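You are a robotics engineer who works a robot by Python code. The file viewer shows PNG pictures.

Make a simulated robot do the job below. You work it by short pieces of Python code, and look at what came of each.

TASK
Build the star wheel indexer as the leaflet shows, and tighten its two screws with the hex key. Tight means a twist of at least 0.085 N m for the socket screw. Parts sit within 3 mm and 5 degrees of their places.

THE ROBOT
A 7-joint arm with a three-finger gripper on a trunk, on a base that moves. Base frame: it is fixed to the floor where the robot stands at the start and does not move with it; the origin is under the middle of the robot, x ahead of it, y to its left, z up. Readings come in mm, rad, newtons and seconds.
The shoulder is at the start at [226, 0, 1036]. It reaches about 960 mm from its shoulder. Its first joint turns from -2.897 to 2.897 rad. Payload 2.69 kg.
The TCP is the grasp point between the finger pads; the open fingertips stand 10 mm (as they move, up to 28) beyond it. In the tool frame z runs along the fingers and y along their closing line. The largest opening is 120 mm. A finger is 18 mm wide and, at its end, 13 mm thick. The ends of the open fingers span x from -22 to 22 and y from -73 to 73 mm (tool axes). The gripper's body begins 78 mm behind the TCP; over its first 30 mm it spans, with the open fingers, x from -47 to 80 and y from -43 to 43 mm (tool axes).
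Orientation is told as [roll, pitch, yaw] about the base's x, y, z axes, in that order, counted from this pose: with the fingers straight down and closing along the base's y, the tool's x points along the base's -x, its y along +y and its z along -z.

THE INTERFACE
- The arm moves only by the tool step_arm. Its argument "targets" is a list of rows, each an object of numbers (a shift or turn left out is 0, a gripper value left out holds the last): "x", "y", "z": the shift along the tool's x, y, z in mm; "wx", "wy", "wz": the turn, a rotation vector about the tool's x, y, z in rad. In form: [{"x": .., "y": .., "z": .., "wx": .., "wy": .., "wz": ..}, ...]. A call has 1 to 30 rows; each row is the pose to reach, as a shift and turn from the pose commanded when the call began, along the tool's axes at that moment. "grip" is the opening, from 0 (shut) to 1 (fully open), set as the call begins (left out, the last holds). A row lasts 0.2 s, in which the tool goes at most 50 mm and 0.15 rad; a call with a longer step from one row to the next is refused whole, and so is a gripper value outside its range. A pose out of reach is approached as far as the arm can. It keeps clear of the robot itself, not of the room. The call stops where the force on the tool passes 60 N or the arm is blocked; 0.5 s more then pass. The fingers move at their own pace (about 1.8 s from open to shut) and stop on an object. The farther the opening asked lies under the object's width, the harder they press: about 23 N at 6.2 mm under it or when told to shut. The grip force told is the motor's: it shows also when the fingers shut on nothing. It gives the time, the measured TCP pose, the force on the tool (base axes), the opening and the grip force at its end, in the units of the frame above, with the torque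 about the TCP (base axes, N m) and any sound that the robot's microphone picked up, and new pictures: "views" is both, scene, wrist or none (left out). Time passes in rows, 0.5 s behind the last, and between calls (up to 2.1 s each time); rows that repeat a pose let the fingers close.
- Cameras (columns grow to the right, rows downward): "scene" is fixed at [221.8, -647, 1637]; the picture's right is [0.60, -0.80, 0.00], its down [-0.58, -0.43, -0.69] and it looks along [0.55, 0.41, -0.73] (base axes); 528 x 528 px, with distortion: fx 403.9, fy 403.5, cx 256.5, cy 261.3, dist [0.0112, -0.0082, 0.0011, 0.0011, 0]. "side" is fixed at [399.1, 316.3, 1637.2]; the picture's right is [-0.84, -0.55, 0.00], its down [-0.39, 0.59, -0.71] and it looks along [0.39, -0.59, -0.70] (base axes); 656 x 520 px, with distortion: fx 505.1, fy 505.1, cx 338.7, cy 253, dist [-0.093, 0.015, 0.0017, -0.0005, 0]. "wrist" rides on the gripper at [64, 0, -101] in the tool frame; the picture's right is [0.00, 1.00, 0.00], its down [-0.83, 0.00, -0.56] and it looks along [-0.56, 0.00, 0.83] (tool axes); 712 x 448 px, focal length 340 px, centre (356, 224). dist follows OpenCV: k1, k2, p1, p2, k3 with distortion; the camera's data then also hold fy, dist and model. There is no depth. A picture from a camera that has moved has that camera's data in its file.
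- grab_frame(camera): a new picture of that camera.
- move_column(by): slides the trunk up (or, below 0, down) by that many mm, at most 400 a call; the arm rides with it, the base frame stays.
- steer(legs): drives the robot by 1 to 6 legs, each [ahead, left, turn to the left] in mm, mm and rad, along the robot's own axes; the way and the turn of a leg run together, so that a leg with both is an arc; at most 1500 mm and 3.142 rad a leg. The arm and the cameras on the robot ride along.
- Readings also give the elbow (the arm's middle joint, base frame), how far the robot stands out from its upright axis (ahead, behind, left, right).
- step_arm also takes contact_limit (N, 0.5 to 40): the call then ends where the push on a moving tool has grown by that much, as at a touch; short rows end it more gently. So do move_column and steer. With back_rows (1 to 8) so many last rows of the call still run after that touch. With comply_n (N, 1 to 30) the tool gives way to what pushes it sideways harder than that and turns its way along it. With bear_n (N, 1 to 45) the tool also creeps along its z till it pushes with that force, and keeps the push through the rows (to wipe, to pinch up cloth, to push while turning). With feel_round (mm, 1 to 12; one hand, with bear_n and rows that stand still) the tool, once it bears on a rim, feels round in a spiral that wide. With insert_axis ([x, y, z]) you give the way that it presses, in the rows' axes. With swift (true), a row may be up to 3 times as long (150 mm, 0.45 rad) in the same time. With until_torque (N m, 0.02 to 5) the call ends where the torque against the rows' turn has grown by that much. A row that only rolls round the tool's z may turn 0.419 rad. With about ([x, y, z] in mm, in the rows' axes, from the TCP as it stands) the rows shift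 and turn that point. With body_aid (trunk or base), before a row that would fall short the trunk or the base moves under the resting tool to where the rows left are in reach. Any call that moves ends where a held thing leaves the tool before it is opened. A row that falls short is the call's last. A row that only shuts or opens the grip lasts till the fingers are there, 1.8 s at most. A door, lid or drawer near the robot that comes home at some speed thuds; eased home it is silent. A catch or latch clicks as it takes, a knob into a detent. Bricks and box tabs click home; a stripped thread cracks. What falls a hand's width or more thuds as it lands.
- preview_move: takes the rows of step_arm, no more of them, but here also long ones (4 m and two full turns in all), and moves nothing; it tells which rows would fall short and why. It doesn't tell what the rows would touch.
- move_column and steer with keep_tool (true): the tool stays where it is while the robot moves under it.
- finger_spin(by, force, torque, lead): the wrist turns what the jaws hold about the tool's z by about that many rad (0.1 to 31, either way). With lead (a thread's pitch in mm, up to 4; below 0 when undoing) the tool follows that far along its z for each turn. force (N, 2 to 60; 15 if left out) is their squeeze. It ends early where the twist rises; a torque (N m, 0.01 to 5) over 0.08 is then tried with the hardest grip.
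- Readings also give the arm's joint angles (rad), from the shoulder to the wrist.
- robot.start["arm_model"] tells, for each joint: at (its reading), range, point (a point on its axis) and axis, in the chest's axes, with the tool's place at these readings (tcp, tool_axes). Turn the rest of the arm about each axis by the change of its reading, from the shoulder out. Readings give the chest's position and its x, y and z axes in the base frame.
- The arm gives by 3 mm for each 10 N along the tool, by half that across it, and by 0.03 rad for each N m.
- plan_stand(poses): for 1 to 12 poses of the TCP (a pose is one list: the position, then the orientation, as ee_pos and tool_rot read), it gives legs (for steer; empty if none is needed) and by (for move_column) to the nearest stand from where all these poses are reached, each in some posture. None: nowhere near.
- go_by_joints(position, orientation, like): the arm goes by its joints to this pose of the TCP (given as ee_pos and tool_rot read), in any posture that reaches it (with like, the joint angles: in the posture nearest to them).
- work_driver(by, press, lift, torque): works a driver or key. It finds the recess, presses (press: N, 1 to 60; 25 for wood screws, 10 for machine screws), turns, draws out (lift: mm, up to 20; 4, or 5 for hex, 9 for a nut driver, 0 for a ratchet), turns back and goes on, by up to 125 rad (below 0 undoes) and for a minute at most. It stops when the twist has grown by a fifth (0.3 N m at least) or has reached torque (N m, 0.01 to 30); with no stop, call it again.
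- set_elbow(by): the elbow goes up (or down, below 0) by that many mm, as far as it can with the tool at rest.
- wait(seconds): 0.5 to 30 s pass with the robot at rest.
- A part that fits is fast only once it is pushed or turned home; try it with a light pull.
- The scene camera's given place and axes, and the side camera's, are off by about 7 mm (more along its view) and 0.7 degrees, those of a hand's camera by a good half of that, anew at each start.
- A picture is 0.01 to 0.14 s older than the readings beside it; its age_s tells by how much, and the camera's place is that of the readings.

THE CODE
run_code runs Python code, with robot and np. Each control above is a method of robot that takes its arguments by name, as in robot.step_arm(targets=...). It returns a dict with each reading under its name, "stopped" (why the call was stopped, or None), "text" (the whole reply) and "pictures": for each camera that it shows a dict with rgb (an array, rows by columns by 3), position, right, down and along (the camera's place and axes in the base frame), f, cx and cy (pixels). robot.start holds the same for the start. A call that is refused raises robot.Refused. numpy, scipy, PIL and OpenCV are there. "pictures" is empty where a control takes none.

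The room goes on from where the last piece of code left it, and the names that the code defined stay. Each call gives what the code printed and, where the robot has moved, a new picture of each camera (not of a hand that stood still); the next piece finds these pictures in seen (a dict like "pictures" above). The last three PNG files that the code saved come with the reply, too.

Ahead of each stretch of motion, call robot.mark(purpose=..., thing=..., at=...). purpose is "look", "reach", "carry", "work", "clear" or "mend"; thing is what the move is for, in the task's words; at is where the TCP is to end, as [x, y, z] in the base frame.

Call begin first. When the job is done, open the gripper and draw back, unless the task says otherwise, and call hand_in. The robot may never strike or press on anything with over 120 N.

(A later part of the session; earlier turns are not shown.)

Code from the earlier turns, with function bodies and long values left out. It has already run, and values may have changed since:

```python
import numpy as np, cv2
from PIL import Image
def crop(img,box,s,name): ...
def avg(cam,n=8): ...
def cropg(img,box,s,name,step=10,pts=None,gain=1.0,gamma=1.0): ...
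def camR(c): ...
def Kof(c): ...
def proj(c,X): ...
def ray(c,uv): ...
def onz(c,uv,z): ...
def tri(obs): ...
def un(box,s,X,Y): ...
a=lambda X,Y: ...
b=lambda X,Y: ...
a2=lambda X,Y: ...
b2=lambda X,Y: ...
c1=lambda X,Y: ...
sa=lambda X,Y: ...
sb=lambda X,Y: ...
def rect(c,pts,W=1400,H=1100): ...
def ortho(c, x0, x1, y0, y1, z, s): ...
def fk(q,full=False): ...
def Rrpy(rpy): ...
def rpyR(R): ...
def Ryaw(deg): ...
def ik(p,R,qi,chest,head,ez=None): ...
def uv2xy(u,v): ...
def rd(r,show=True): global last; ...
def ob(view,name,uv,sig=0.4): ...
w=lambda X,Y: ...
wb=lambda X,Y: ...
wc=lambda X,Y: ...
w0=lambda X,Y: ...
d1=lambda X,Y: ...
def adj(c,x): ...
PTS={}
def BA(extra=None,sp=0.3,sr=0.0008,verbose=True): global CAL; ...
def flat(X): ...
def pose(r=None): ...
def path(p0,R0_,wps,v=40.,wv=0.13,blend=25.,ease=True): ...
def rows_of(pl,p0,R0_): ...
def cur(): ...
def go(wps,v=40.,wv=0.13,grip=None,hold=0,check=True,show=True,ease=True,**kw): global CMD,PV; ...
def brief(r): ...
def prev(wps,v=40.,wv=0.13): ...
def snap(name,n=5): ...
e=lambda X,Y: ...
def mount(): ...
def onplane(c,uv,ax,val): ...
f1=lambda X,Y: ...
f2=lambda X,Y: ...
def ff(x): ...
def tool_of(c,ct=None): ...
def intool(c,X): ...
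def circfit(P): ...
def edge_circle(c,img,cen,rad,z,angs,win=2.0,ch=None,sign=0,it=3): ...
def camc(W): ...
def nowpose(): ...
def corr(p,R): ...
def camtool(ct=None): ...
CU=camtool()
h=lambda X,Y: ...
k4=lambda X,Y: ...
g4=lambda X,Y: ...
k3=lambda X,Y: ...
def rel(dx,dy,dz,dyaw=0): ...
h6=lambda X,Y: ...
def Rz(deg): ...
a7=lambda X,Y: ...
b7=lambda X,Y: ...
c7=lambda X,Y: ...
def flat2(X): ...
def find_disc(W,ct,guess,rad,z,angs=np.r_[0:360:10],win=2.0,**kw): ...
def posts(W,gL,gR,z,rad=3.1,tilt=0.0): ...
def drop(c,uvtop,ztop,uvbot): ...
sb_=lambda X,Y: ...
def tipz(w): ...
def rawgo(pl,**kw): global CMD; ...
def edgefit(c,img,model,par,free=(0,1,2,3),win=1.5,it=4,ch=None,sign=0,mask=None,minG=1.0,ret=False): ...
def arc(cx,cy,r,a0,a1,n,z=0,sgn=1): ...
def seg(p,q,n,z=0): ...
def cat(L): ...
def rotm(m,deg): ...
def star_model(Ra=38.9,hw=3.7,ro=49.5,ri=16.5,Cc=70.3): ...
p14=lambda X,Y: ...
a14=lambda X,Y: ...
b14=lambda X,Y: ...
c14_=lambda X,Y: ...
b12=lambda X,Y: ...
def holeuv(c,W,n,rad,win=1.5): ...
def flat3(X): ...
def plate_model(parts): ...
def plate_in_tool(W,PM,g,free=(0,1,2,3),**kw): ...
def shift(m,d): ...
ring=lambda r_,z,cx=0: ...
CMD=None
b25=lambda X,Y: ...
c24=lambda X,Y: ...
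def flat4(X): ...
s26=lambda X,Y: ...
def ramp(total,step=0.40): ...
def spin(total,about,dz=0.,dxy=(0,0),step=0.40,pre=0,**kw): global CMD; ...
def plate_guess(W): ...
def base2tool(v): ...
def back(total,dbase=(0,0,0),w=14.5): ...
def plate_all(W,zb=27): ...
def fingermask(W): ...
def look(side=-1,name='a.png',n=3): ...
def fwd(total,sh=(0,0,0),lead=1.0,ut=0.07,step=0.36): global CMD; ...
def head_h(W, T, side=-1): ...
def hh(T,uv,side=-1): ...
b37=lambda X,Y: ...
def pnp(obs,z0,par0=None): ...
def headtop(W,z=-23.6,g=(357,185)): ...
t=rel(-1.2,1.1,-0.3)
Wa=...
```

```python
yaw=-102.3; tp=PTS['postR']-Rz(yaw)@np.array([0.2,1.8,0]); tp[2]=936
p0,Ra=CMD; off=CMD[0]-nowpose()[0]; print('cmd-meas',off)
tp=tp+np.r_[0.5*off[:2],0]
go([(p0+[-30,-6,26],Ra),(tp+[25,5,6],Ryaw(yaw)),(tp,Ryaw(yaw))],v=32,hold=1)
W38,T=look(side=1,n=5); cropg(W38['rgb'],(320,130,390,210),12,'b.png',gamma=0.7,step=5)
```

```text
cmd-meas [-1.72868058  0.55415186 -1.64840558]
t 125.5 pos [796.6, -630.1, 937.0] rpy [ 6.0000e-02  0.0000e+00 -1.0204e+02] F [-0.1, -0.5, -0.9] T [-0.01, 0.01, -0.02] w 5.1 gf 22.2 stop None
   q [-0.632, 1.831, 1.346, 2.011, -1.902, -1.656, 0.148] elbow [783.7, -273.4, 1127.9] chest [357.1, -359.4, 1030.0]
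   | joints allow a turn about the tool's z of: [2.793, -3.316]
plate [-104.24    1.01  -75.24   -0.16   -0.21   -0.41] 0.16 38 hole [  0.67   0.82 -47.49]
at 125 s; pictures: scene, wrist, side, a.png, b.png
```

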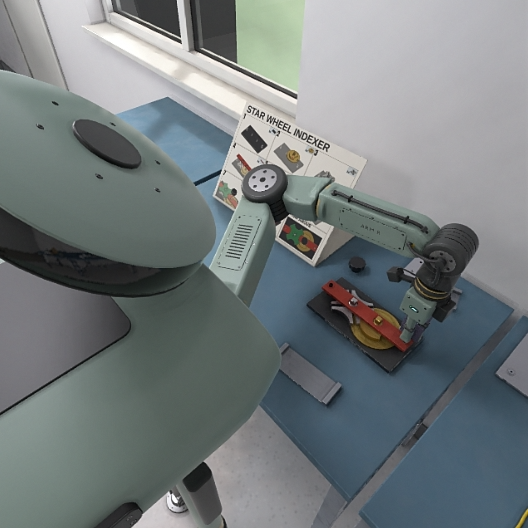

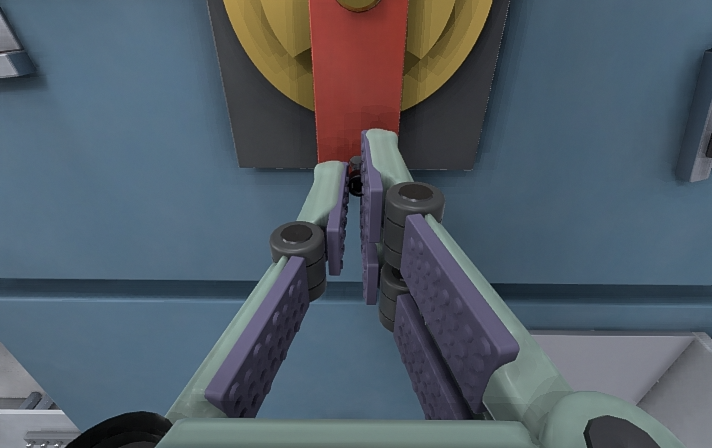

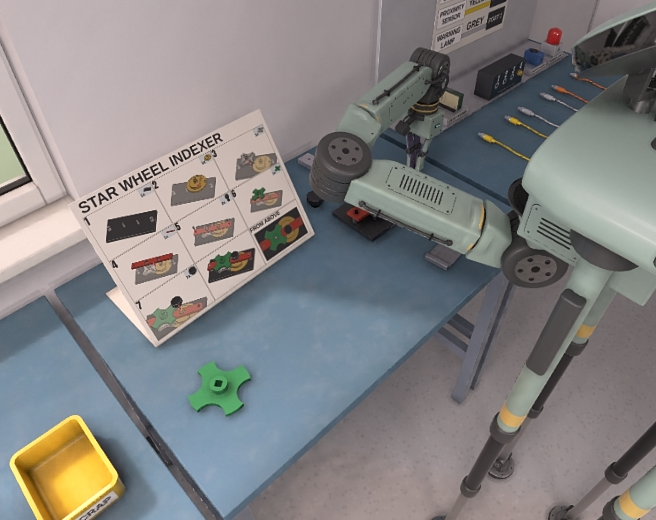

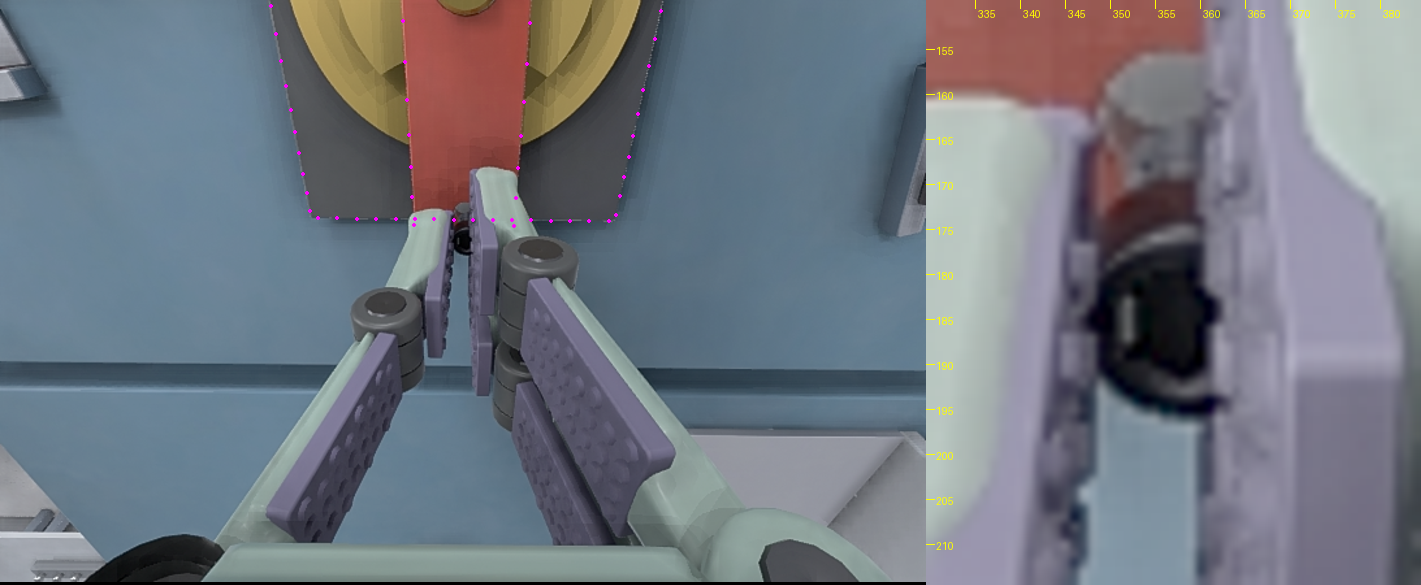

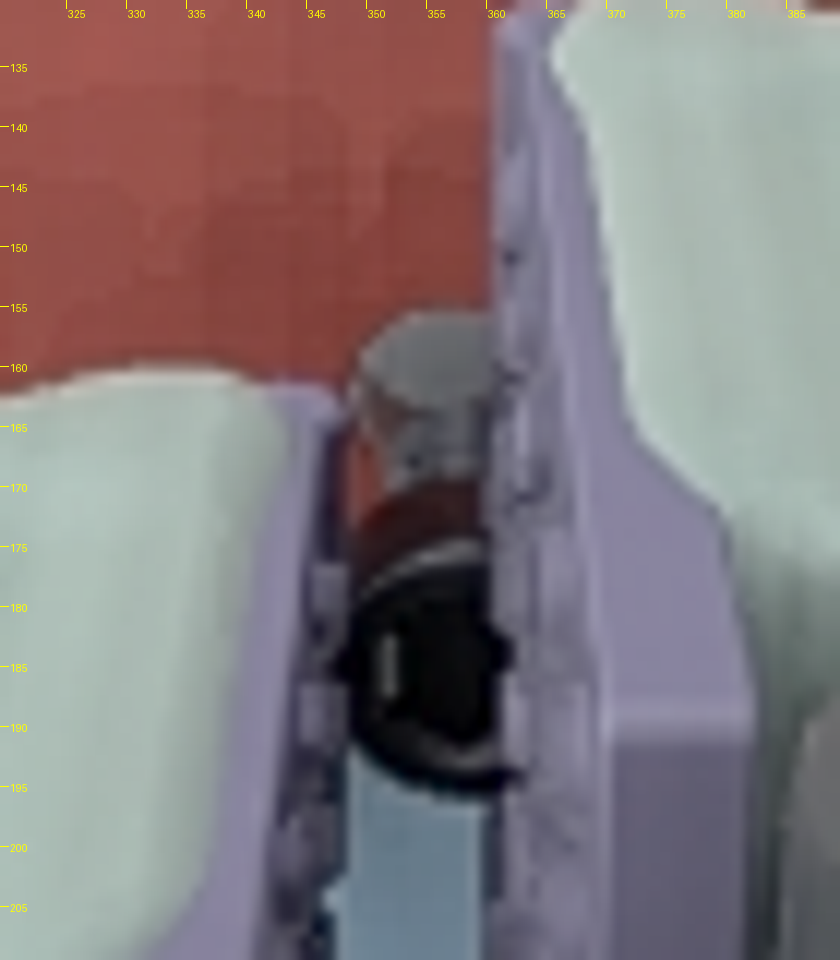

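```python
go([rel(0.2,-1.1,-2),rel(0.2,-1.1,-16)],v=2,contact_limit=4)
W39,T=look(side=1,n=4)
```

```text
t 127.1 pos [793.2, -631.2, 930.2] rpy [ 6.0000e-02  0.0000e+00 -1.0222e+02] F [-0.3, -0.1, 0.4] T [-0.01, -0.01, 0.01] w 5.1 gf 21.4 stop stopped in row 6: the force on the tool changed by as much as was asked; the commanded pose now lies on the row's line, as far along as the tool got
   q [-0.632, 1.822, 1.353, 2.025, -1.894, -1.651, 0.138] elbow [787.6, -270.0, 1124.4] chest [357.1, -359.3, 1029.9]
   | joints allow a turn about the tool's z of: [2.793, -3.142]
   | stopped in row 6: the force on the tool changed by as much as was asked; the commanded pose now lies on the row's line, as far along as the tool got
plate [-1.0534e+02  4.2900e+00 -6.9570e+01 -1.4000e-01  4.0000e-02 -2.7000e-01] 0.19 39 hole [ -0.37   4.02 -42.08]
at 127 s; pictures: scene, wrist, side, a.png
```

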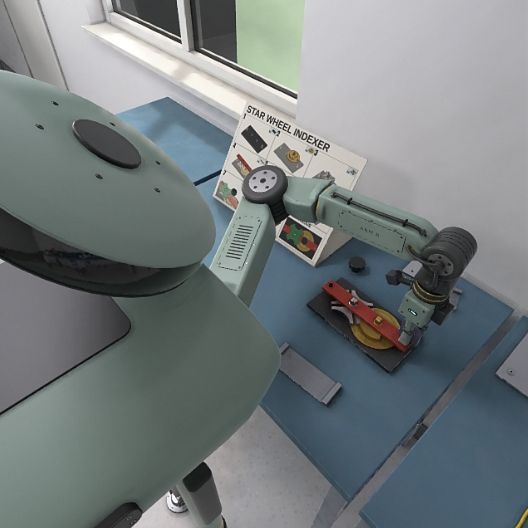

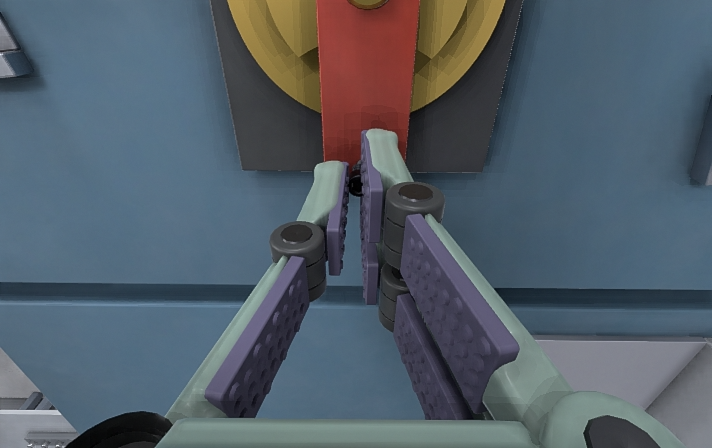

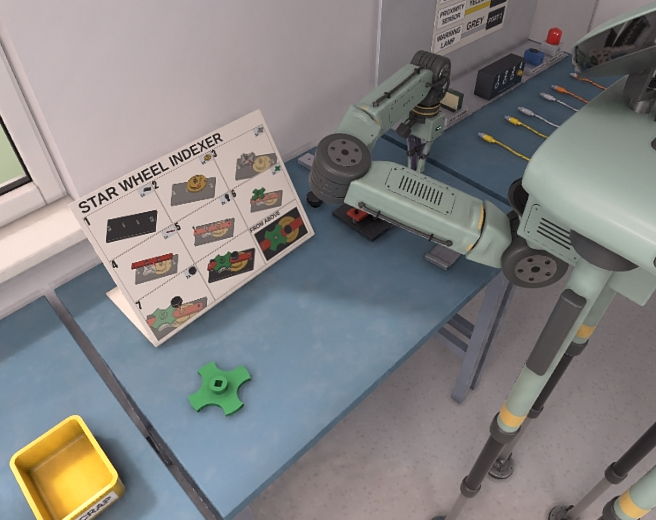

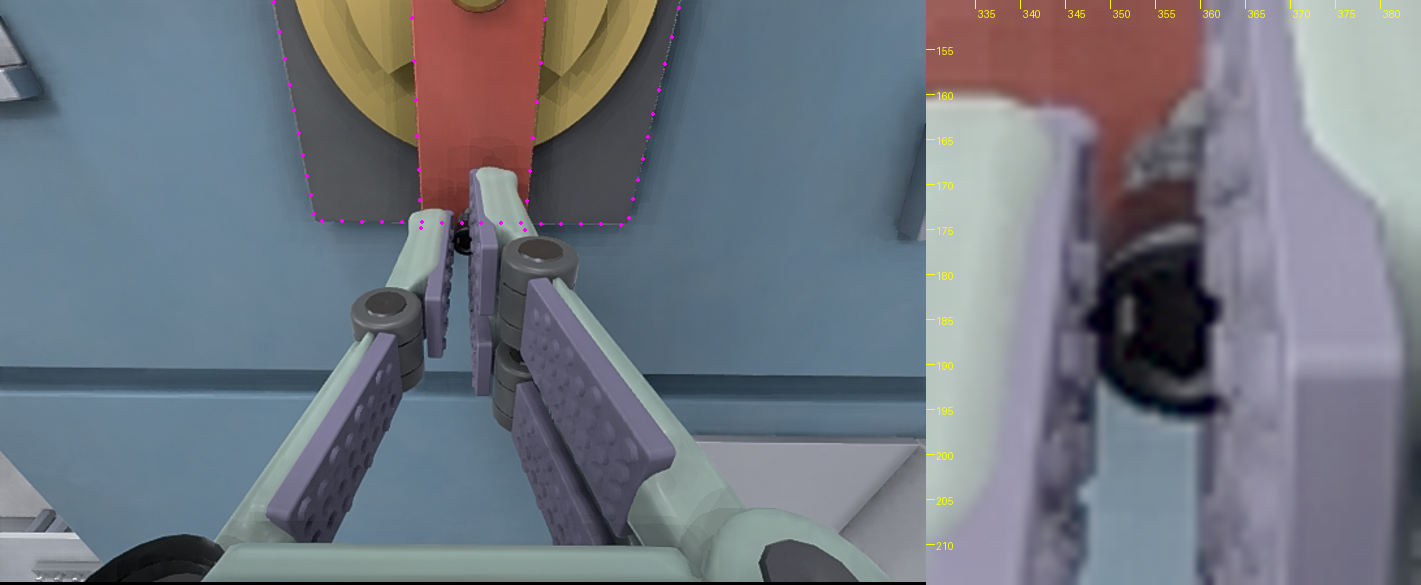

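```python
robot.mark(purpose='mend',thing='second socket screw',at=[795.5,-632,921])
go([rel(-0.3,1.7,0.8)],v=2,ease=False,hold=1)
W39,T=look(side=1,n=4)
```

```text
t 127.6 pos [795.4, -631.0, 931.7] rpy [  -0.17    0.   -102.16] F [0.5, -0.6, -1.2] T [-0.01, -0.01, 0.01] w 5.1 gf 21.6 stop None
   q [-0.634, 1.82, 1.353, 2.018, -1.892, -1.653, 0.143] elbow [787.6, -270.0, 1124.4] chest [357.2, -359.3, 1029.9]
   | joints allow a turn about the tool's z of: [2.793, -3.142]
plate [-104.53    2.51  -68.71   -0.33   -0.      0.23] 0.19 38 hole [  0.67   1.91 -42.14]
at 128 s; pictures: scene, wrist, side, a.png
```

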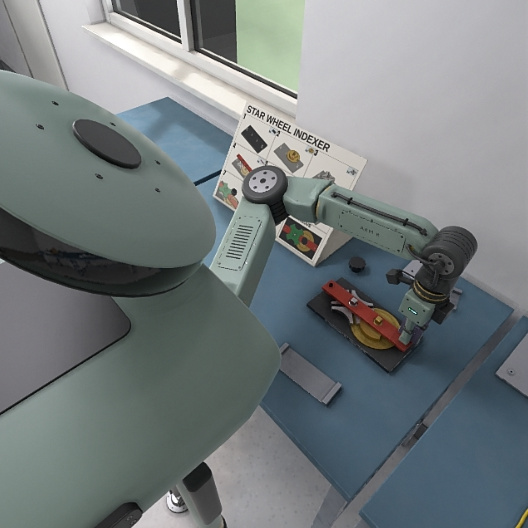

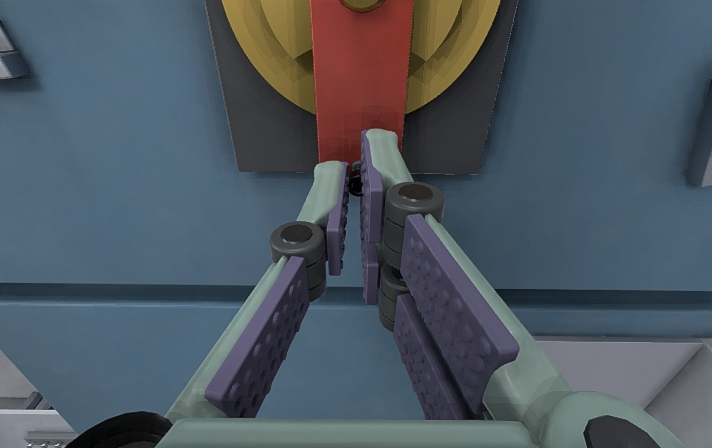

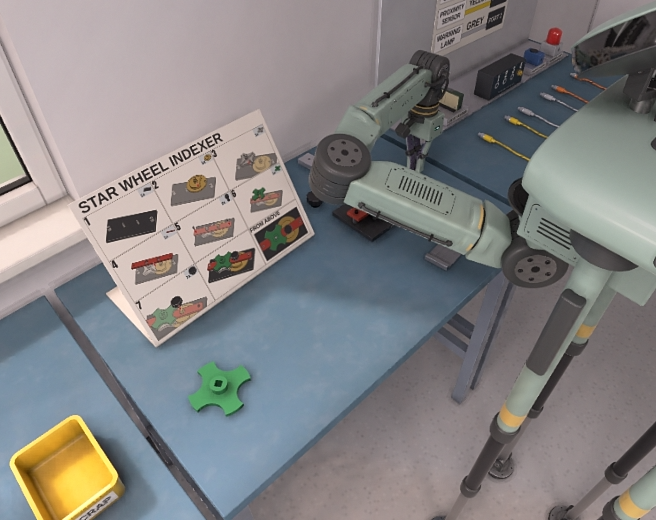

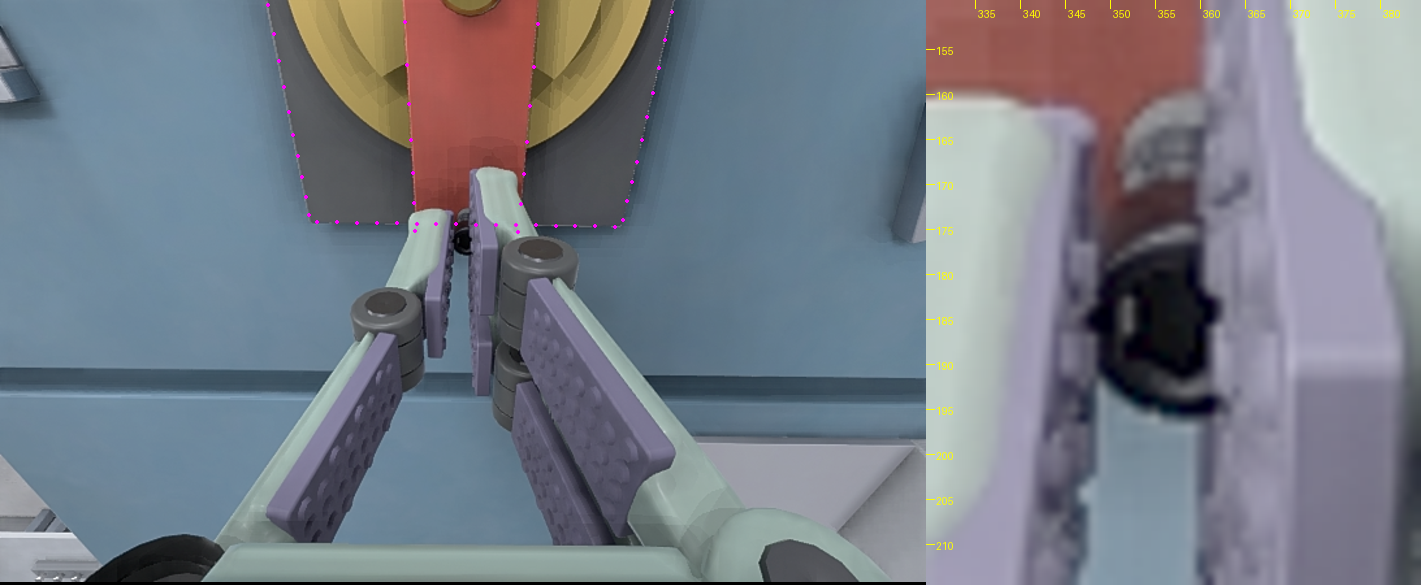

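```python
robot.mark(purpose='carry',thing='second socket screw',at=[795.5,-632,922])
go([rel(0,0,-10.5)],v=2,contact_limit=5)
W39,T=look(side=1,n=4)
```

```text
t 129.6 pos [795.8, -631.3, 922.2] rpy [  -0.11    0.52 -102.1 ] F [1.4, 4.0, 1.2] T [0.07, 0.02, -0.02] w 5.1 gf 22.1 stop stopped in row 7: the force on the tool changed by as much as was asked; the commanded pose now lies on the row's line, as far along as the tool got
   q [-0.623, 1.812, 1.37, 2.021, -1.878, -1.651, 0.136] elbow [788.3, -272.7, 1122.5] chest [357.1, -359.1, 1030.0]
   | joints allow a turn about the tool's z of: [2.793, -3.142]
   | stopped in row 7: the force on the tool changed by as much as was asked; the commanded pose now lies on the row's line, as far along as the tool got
plate [-1.0512e+02  2.2700e+00 -6.2630e+01 -1.6000e-01 -4.0000e-02 -9.8000e-01] 0.25 34 hole [ -0.5    2.01 -33.84]
at 130 s; pictures: scene, wrist, side, a.png
```

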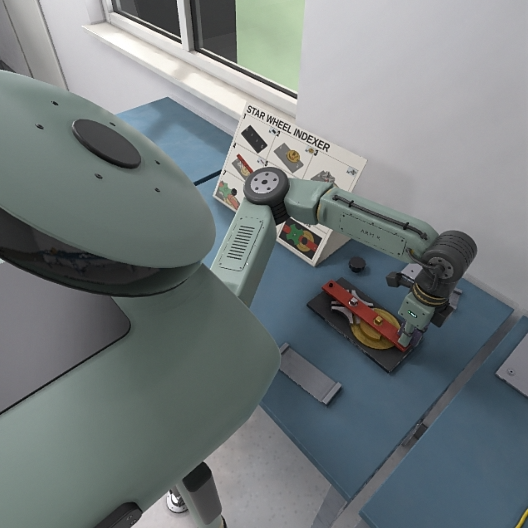

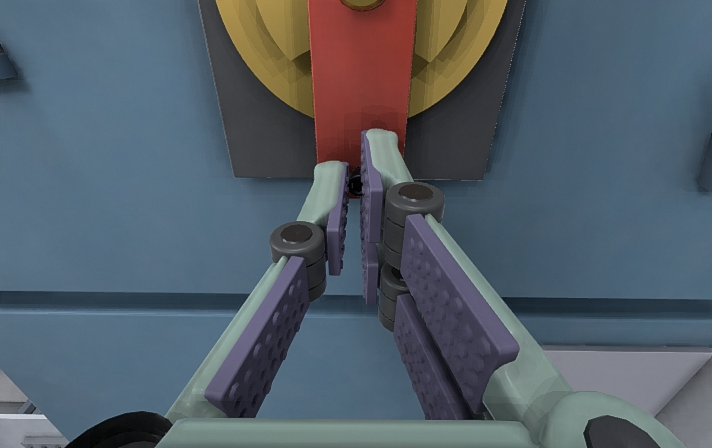

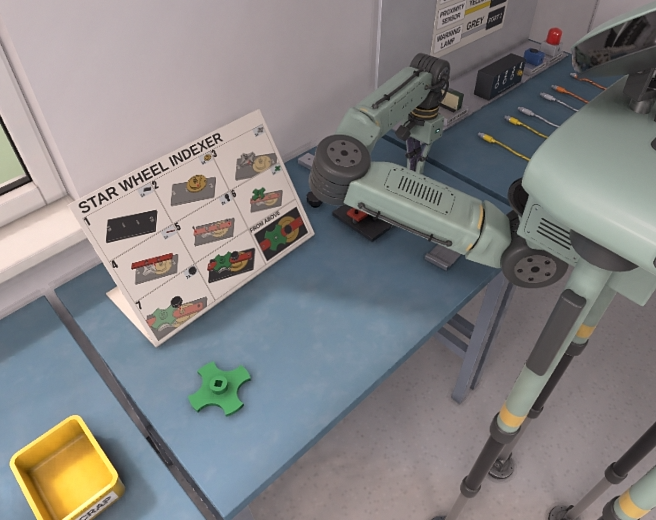

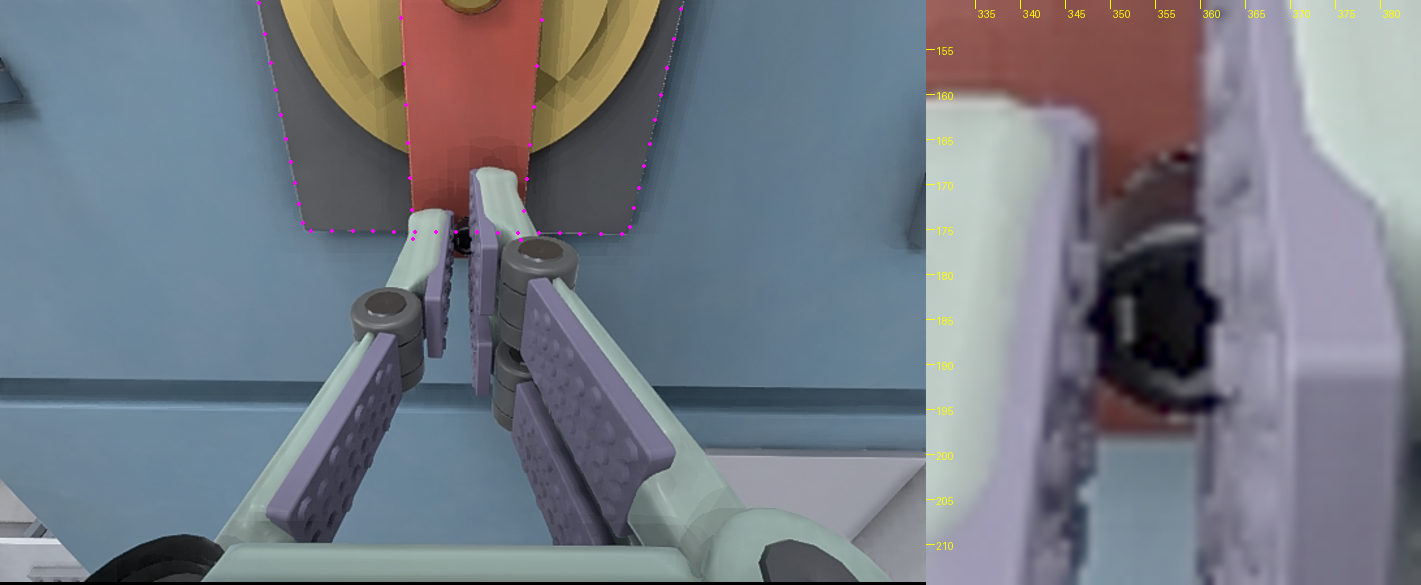

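```python
robot.mark(purpose='work',thing='second socket screw',at=[795.5,-632,919])
AB=[0.0,1.7,0]
d=base2tool([0.2,0.6,0])
spin(2.3,AB,dxy=d[:2],bear_n=3)
back(4.0,(0,0,-0.3)); W,T=look(side=1); hz=T((105.1,0,27))
r=fwd(4.0,(0.4*hz[0],0.4*(hz[1]-1.4),float(np.clip(0.7*(hz[2]+31.8),-1,1))),lead=1,ut=0.07)
if not r['stopped']:
    back(4.0); W,T=look(side=1,name='b.png')
```

```text
t 131.4 pos [797.9, -630.5, 922.7] rpy [-6.0000e-02 -1.1000e-01  1.2605e+02] F [-1.9, 2.7, 2.1] T [0.03, 0.12, 0.04] w 5.1 gf 21.5 stop None
   q [-0.555, 1.546, 1.204, 2.018, -1.714, -1.913, 2.388] elbow [804.8, -292.9, 1032.9] chest [357.0, -359.2, 1030.0]
   | joints allow a turn about the tool's z of: [0.524, -5.585]
t 134.5 pos [796.6, -633.8, 921.9] rpy [-0.06  0.06 -4.76] F [-0.4, -0.6, 0.3] T [0.04, -0.01, 0.04] w 14.9 gf 0.1 stop None
   q [-0.639, 1.904, 1.426, 2.016, -1.934, -1.553, -1.527] elbow [778.3, -272.3, 1150.6] chest [357.9, -361.0, 1029.4]
   | joints allow a turn about the tool's z of: [4.538, -1.571]
plate [ 13.3  107.29 -59.46 -97.02   0.27   0.5 ] 0.28 58 hole [  0.69   2.86 -32.85]
t 138.2 pos [797.5, -630.4, 920.9] rpy [  0.     0.   125.54] F [-2.8, -1.3, 3.5] T [-0.01, 0.04, -0.02] w 4.9 gf 22.3 stop None
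   q [-0.616, 1.728, 1.33, 2.023, -1.82, -1.714, 2.435] elbow [797.3, -271.5, 1097.3] chest [358.3, -360.3, 1032.4]
   | joints allow a turn about the tool's z of: [0.524, -5.585]
turned 4.01
t 141.4 pos [798.1, -634.0, 921.1] rpy [ 0.    0.06 -4.87] F [-1.0, -0.2, -0.2] T [-0.01, 0.02, 0.01] w 14.7 gf 0.0 stop None
   q [-0.641, 1.901, 1.436, 2.018, -1.927, -1.545, -1.52] elbow [779.1, -273.1, 1152.4] chest [358.6, -360.3, 1032.6]
   | joints allow a turn about the tool's z of: [4.538, -1.571]
plate [ 1.2080e+01  1.0572e+02 -5.8170e+01 -9.7180e+01  8.0000e-02  2.5000e-01] 0.35 59 hole [ -0.93   1.41 -31.26]
at 141 s; pictures: scene, wrist, side, a.png, b.png
```

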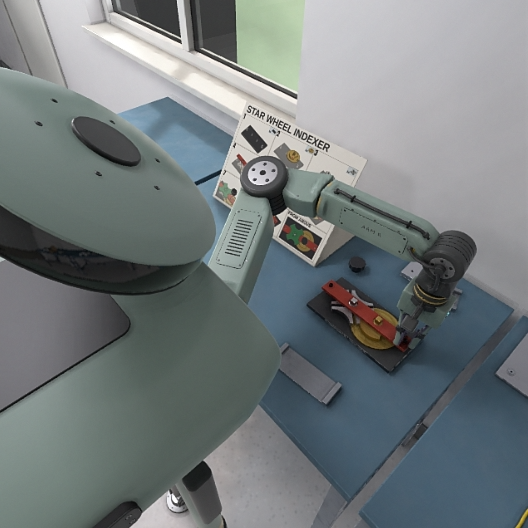

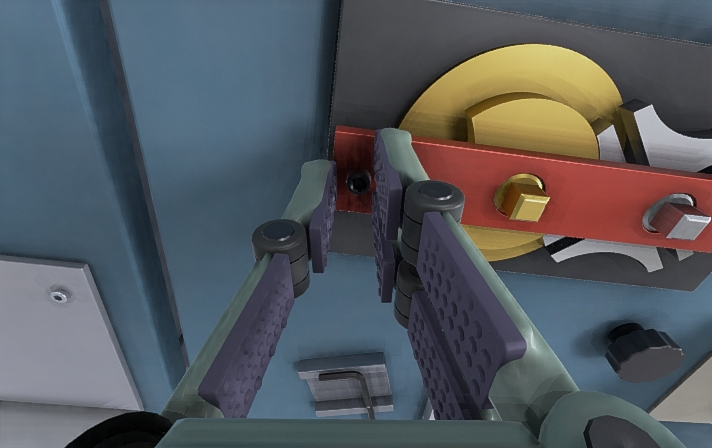

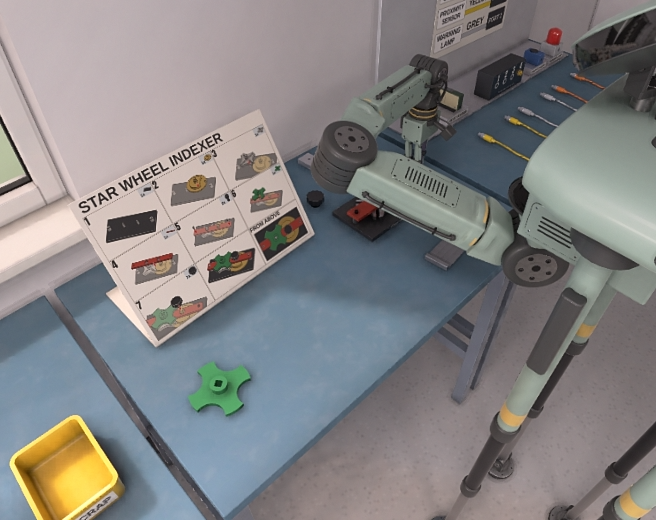

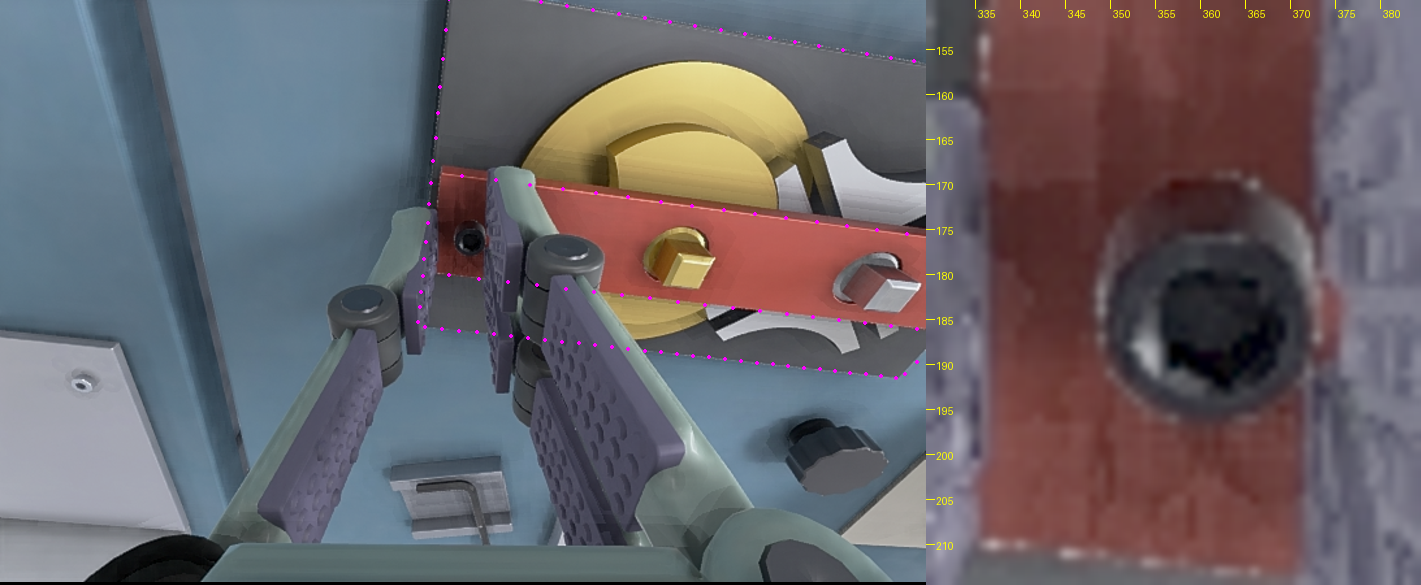

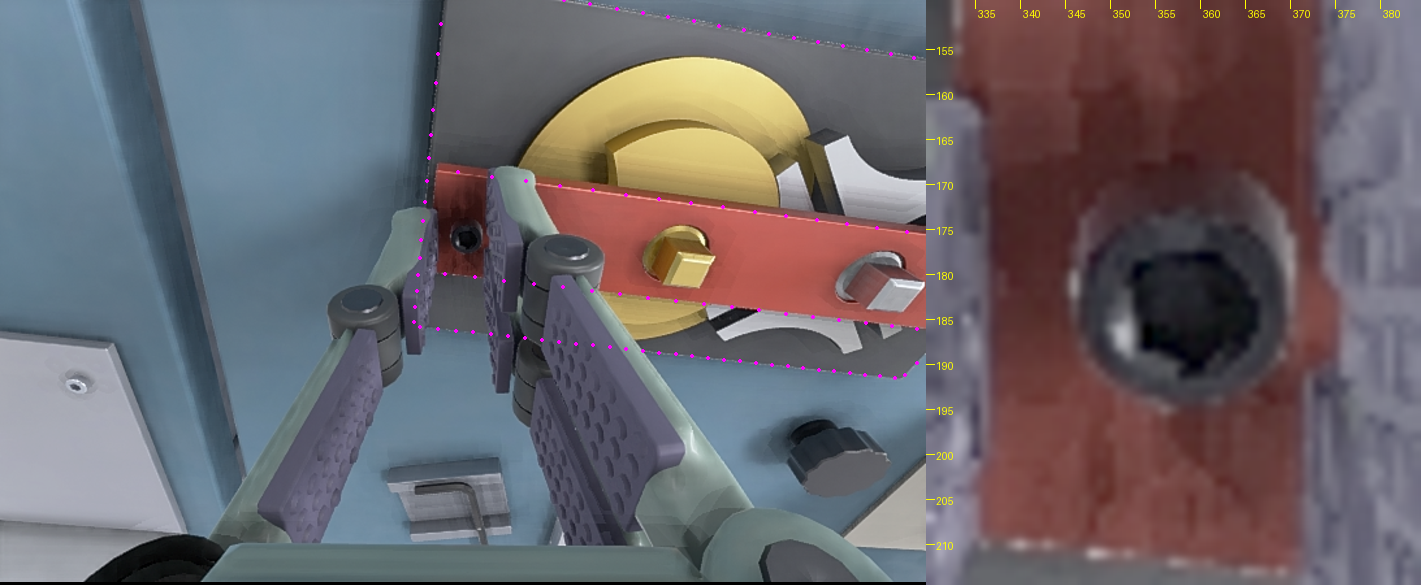

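```python
print(hh(T,(358,184.0),1)); tot=6.3
for i in range(6):
    hz=T((105.1,0,27)); sh=(0.3*hz[0],0.3*(hz[1]-1.4),float(np.clip(0.7*(hz[2]+31.0),-0.6,1)))
    Ra=pose()[1]
    r=fwd(4.0,sh,lead=0.2,ut=0.07 if tot<21 else 0.06,step=0.38 if tot<21 else 0.24)
    tot+=np.arctan2(*(Ra.T@pose()[1])[[1,0],0])%(2*np.pi); print('total',tot)
    if r['stopped']: break
    back(4.0); W,T=look(side=1)
W,T=look(side=1,name='b.png',n=4)
```

```text
8.0
t 145.0 pos [798.4, -631.5, 918.4] rpy [ -0.23  -0.29 125.71] F [-3.1, 5.0, 0.3] T [0.07, 0.09, -0.02] w 6.9 gf 22.8 stop None
   q [-0.599, 1.693, 1.302, 2.018, -1.803, -1.763, 2.421] elbow [797.6, -277.7, 1082.0] chest [357.7, -360.8, 1025.7]
   | joints allow a turn about the tool's z of: [0.524, -5.585]
turned 4.0
total 10.304181756527974
t 148.5 pos [795.7, -632.6, 921.3] rpy [-0.06  0.11 -4.7 ] F [-0.4, -0.8, 0.6] T [-0.02, 0.0, -0.01] w 13.9 gf 0.1 stop None
   q [-0.639, 1.874, 1.41, 2.019, -1.916, -1.58, -1.538] elbow [781.3, -274.3, 1141.9] chest [359.2, -359.9, 1027.7]
   | joints allow a turn about the tool's z of: [4.538, -1.571]
plate [ 1.4430e+01  1.0529e+02 -5.7830e+01 -9.7510e+01  2.0000e-02  2.3000e-01] 0.24 59 hole [  0.8    1.08 -30.82]
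t 152.7 pos [797.9, -630.9, 919.6] rpy [  0.17   0.   125.76] F [-1.5, 0.3, -0.5] T [-0.05, -0.03, 0.0] w 6.9 gf 23.0 stop None
   q [-0.606, 1.698, 1.302, 2.019, -1.81, -1.752, 2.423] elbow [798.3, -276.2, 1078.9] chest [358.0, -360.9, 1026.0]
   | joints allow a turn about the tool's z of: [0.524, -5.585]
turned 4.01
total 14.31036864659122
t 156.4 pos [796.3, -633.5, 920.6] rpy [ 0.06  0.06 -4.98] F [0.4, 0.6, -0.3] T [-0.01, 0.0, -0.01] w 14.3 gf 0.1 stop None
   q [-0.639, 1.885, 1.414, 2.019, -1.922, -1.573, -1.531] elbow [778.0, -273.0, 1142.6] chest [357.9, -358.9, 1026.7]
   | joints allow a turn about the tool's z of: [4.538, -1.571]
plate [ 13.66 105.83 -57.91 -97.15  -0.38   0.44] 0.4 59 hole [  0.78   1.73 -30.12]
t 160.1 pos [797.8, -629.8, 920.0] rpy [  0.    -0.29 125.59] F [-1.8, 1.3, -1.0] T [0.09, 0.02, 0.01] w 4.8 gf 22.0 stop None
   q [-0.607, 1.726, 1.309, 2.011, -1.831, -1.74, 2.433] elbow [793.3, -274.1, 1087.9] chest [357.6, -360.3, 1022.2]
   | joints allow a turn about the tool's z of: [0.524, -5.585]
turned 4.0
total 18.3145529853534
t 163.2 pos [796.5, -633.9, 920.8] rpy [ 0.06  0.17 -4.7 ] F [-0.4, -0.5, -0.3] T [-0.01, -0.01, 0.03] w 15.0 gf 0.1 stop None
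   q [-0.639, 1.901, 1.421, 2.012, -1.934, -1.562, -1.527] elbow [780.1, -273.8, 1146.8] chest [357.9, -360.7, 1025.4]
   | joints allow a turn about the tool's z of: [4.538, -1.571]
plate [ 1.3790e+01  1.0626e+02 -5.9040e+01 -9.7280e+01  7.0000e-02  1.0000e-01] 0.25 61 hole [  0.53   1.97 -32.15]
t 166.9 pos [798.5, -631.6, 919.6] rpy [  0.23  -0.34 125.59] F [-3.3, 0.2, 0.6] T [0.04, 0.06, 0.03] w 5.1 gf 22.2 stop None
   q [-0.611, 1.714, 1.314, 2.014, -1.82, -1.737, 2.433] elbow [795.2, -274.4, 1089.1] chest [357.5, -360.2, 1027.5]
   | joints allow a turn about the tool's z of: [0.524, -5.585]
turned 4.01
total 22.32372916109272
t 170.0 pos [797.4, -635.2, 920.3] rpy [-0.06  0.11 -4.93] F [-0.1, -0.3, 0.8] T [0.02, -0.01, 0.01] w 14.5 gf 0.1 stop None
   q [-0.641, 1.894, 1.421, 2.016, -1.929, -1.56, -1.525] elbow [778.9, -272.6, 1146.8] chest [358.3, -359.3, 1026.6]
   | joints allow a turn about the tool's z of: [4.538, -1.571]
plate [ 1.3760e+01  1.0645e+02 -5.7780e+01 -9.7090e+01  0.0000e+00 -6.0000e-02] 0.34 59 hole [  0.75   2.15 -30.8 ]
t 173.2 pos [794.5, -631.6, 919.1] rpy [  -0.29    0.   -106.63] F [0.0, 0.1, -0.3] T [-0.02, 0.01, -0.03] w 5.3 gf 21.8 stop stopped in row 11: the torque grew by the amount asked; the commanded pose is now the measured one
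   q [-0.613, 1.735, 1.323, 2.023, -1.833, -1.717, 0.197] elbow [792.7, -272.1, 1093.5] chest [358.3, -359.2, 1026.1]
   | joints allow a turn about the tool's z of: [2.793, -3.316]
   | stopped in row 11: the torque grew by the amount asked; the commanded pose is now the measured one
turned 1.77
total 24.09872894547694
plate [-1.0513e+02 -5.7200e+00 -5.8420e+01  4.2000e+00  3.0000e-02 -3.9000e-01] 0.23 36 hole [ -0.51   1.97 -30.7 ]
at 173 s; pictures: scene, wrist, side, a.png, b.png
```

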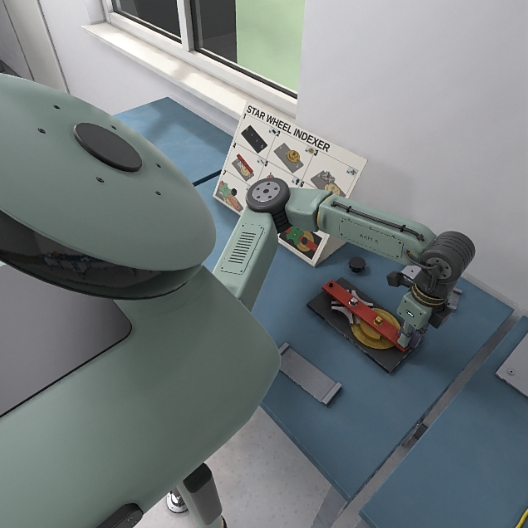

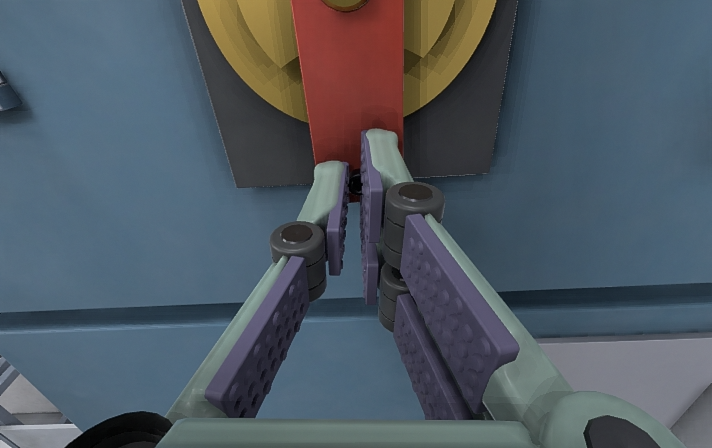

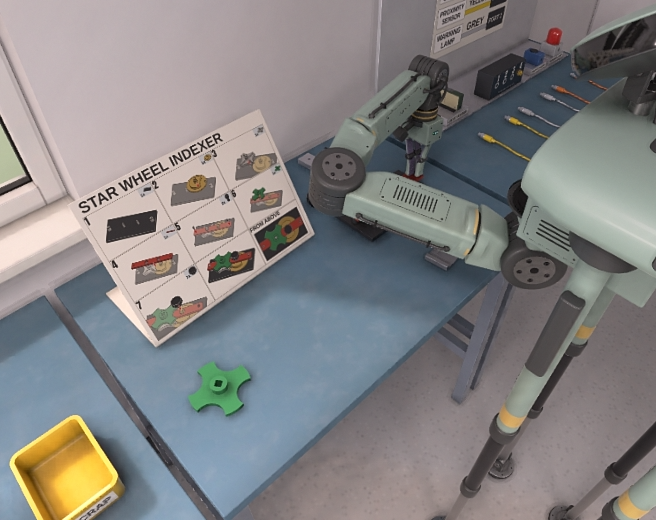

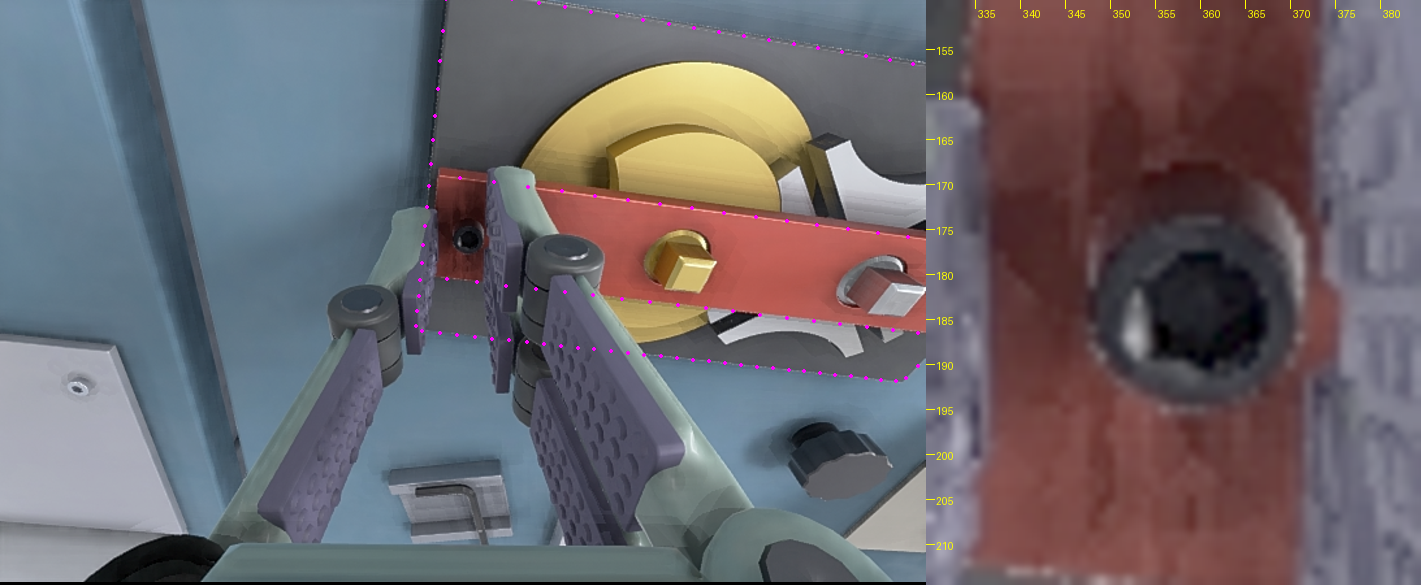

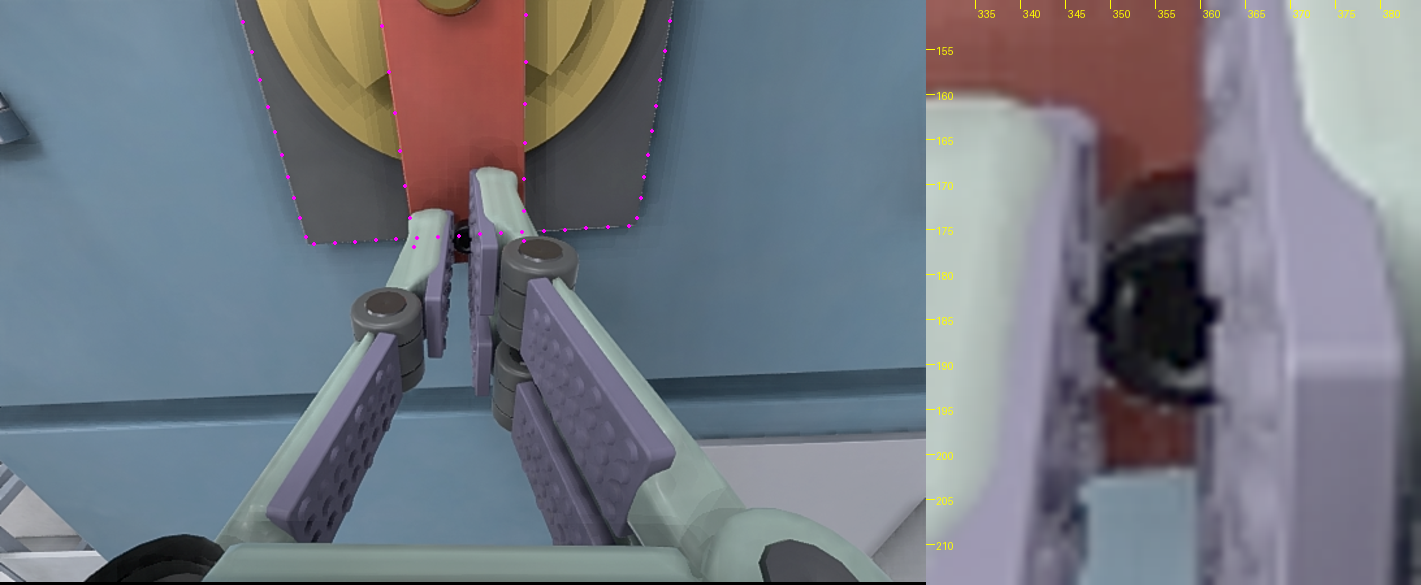

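```python
S,_=avg('scene',4); D,_=avg('side',4); W,_=avg('wrist',4)
Image.fromarray(S['rgb']).resize((1056,1056),Image.BICUBIC).save('s.png')
Image.fromarray(D['rgb']).resize((1312,1040),Image.BICUBIC).save('d.png')
Image.fromarray(W['rgb']).resize((1424,896),Image.BICUBIC).save('w.png')
print(robot.start['text'])
```

```text
time_s: 0.0
ee_pos: [515.3, 128.0, 1106.6]
tool_rot: [0.001, 0.0, 0.001]
force: [0.5, 0.2, -0.8]
ft_torque: [0.02, -0.02, 0.01]
width: 119.8
gripper_force: 0.1
joint angles: [-1.573, 1.955, 0.887, 2.03, -2.262, -1.937, -0.731]
elbow: [252.6, 326.5, 1190.8]
trunk travel left (down, up): [-613.0, 0.0]
robot x, y, heading: [-1.4, 1.8, 0.0]
stands out: [566.0, 306.0, 402.0, 306.0]
chest position: [126.4, -1.0, 1035.5]
chest axes: [[1.0, 0.0, 0.0], [0.0, 1.0, 0.0], [0.0, 0.0, 1.0]]
at 173 s; pictures: s.png, d.png, w.png
```

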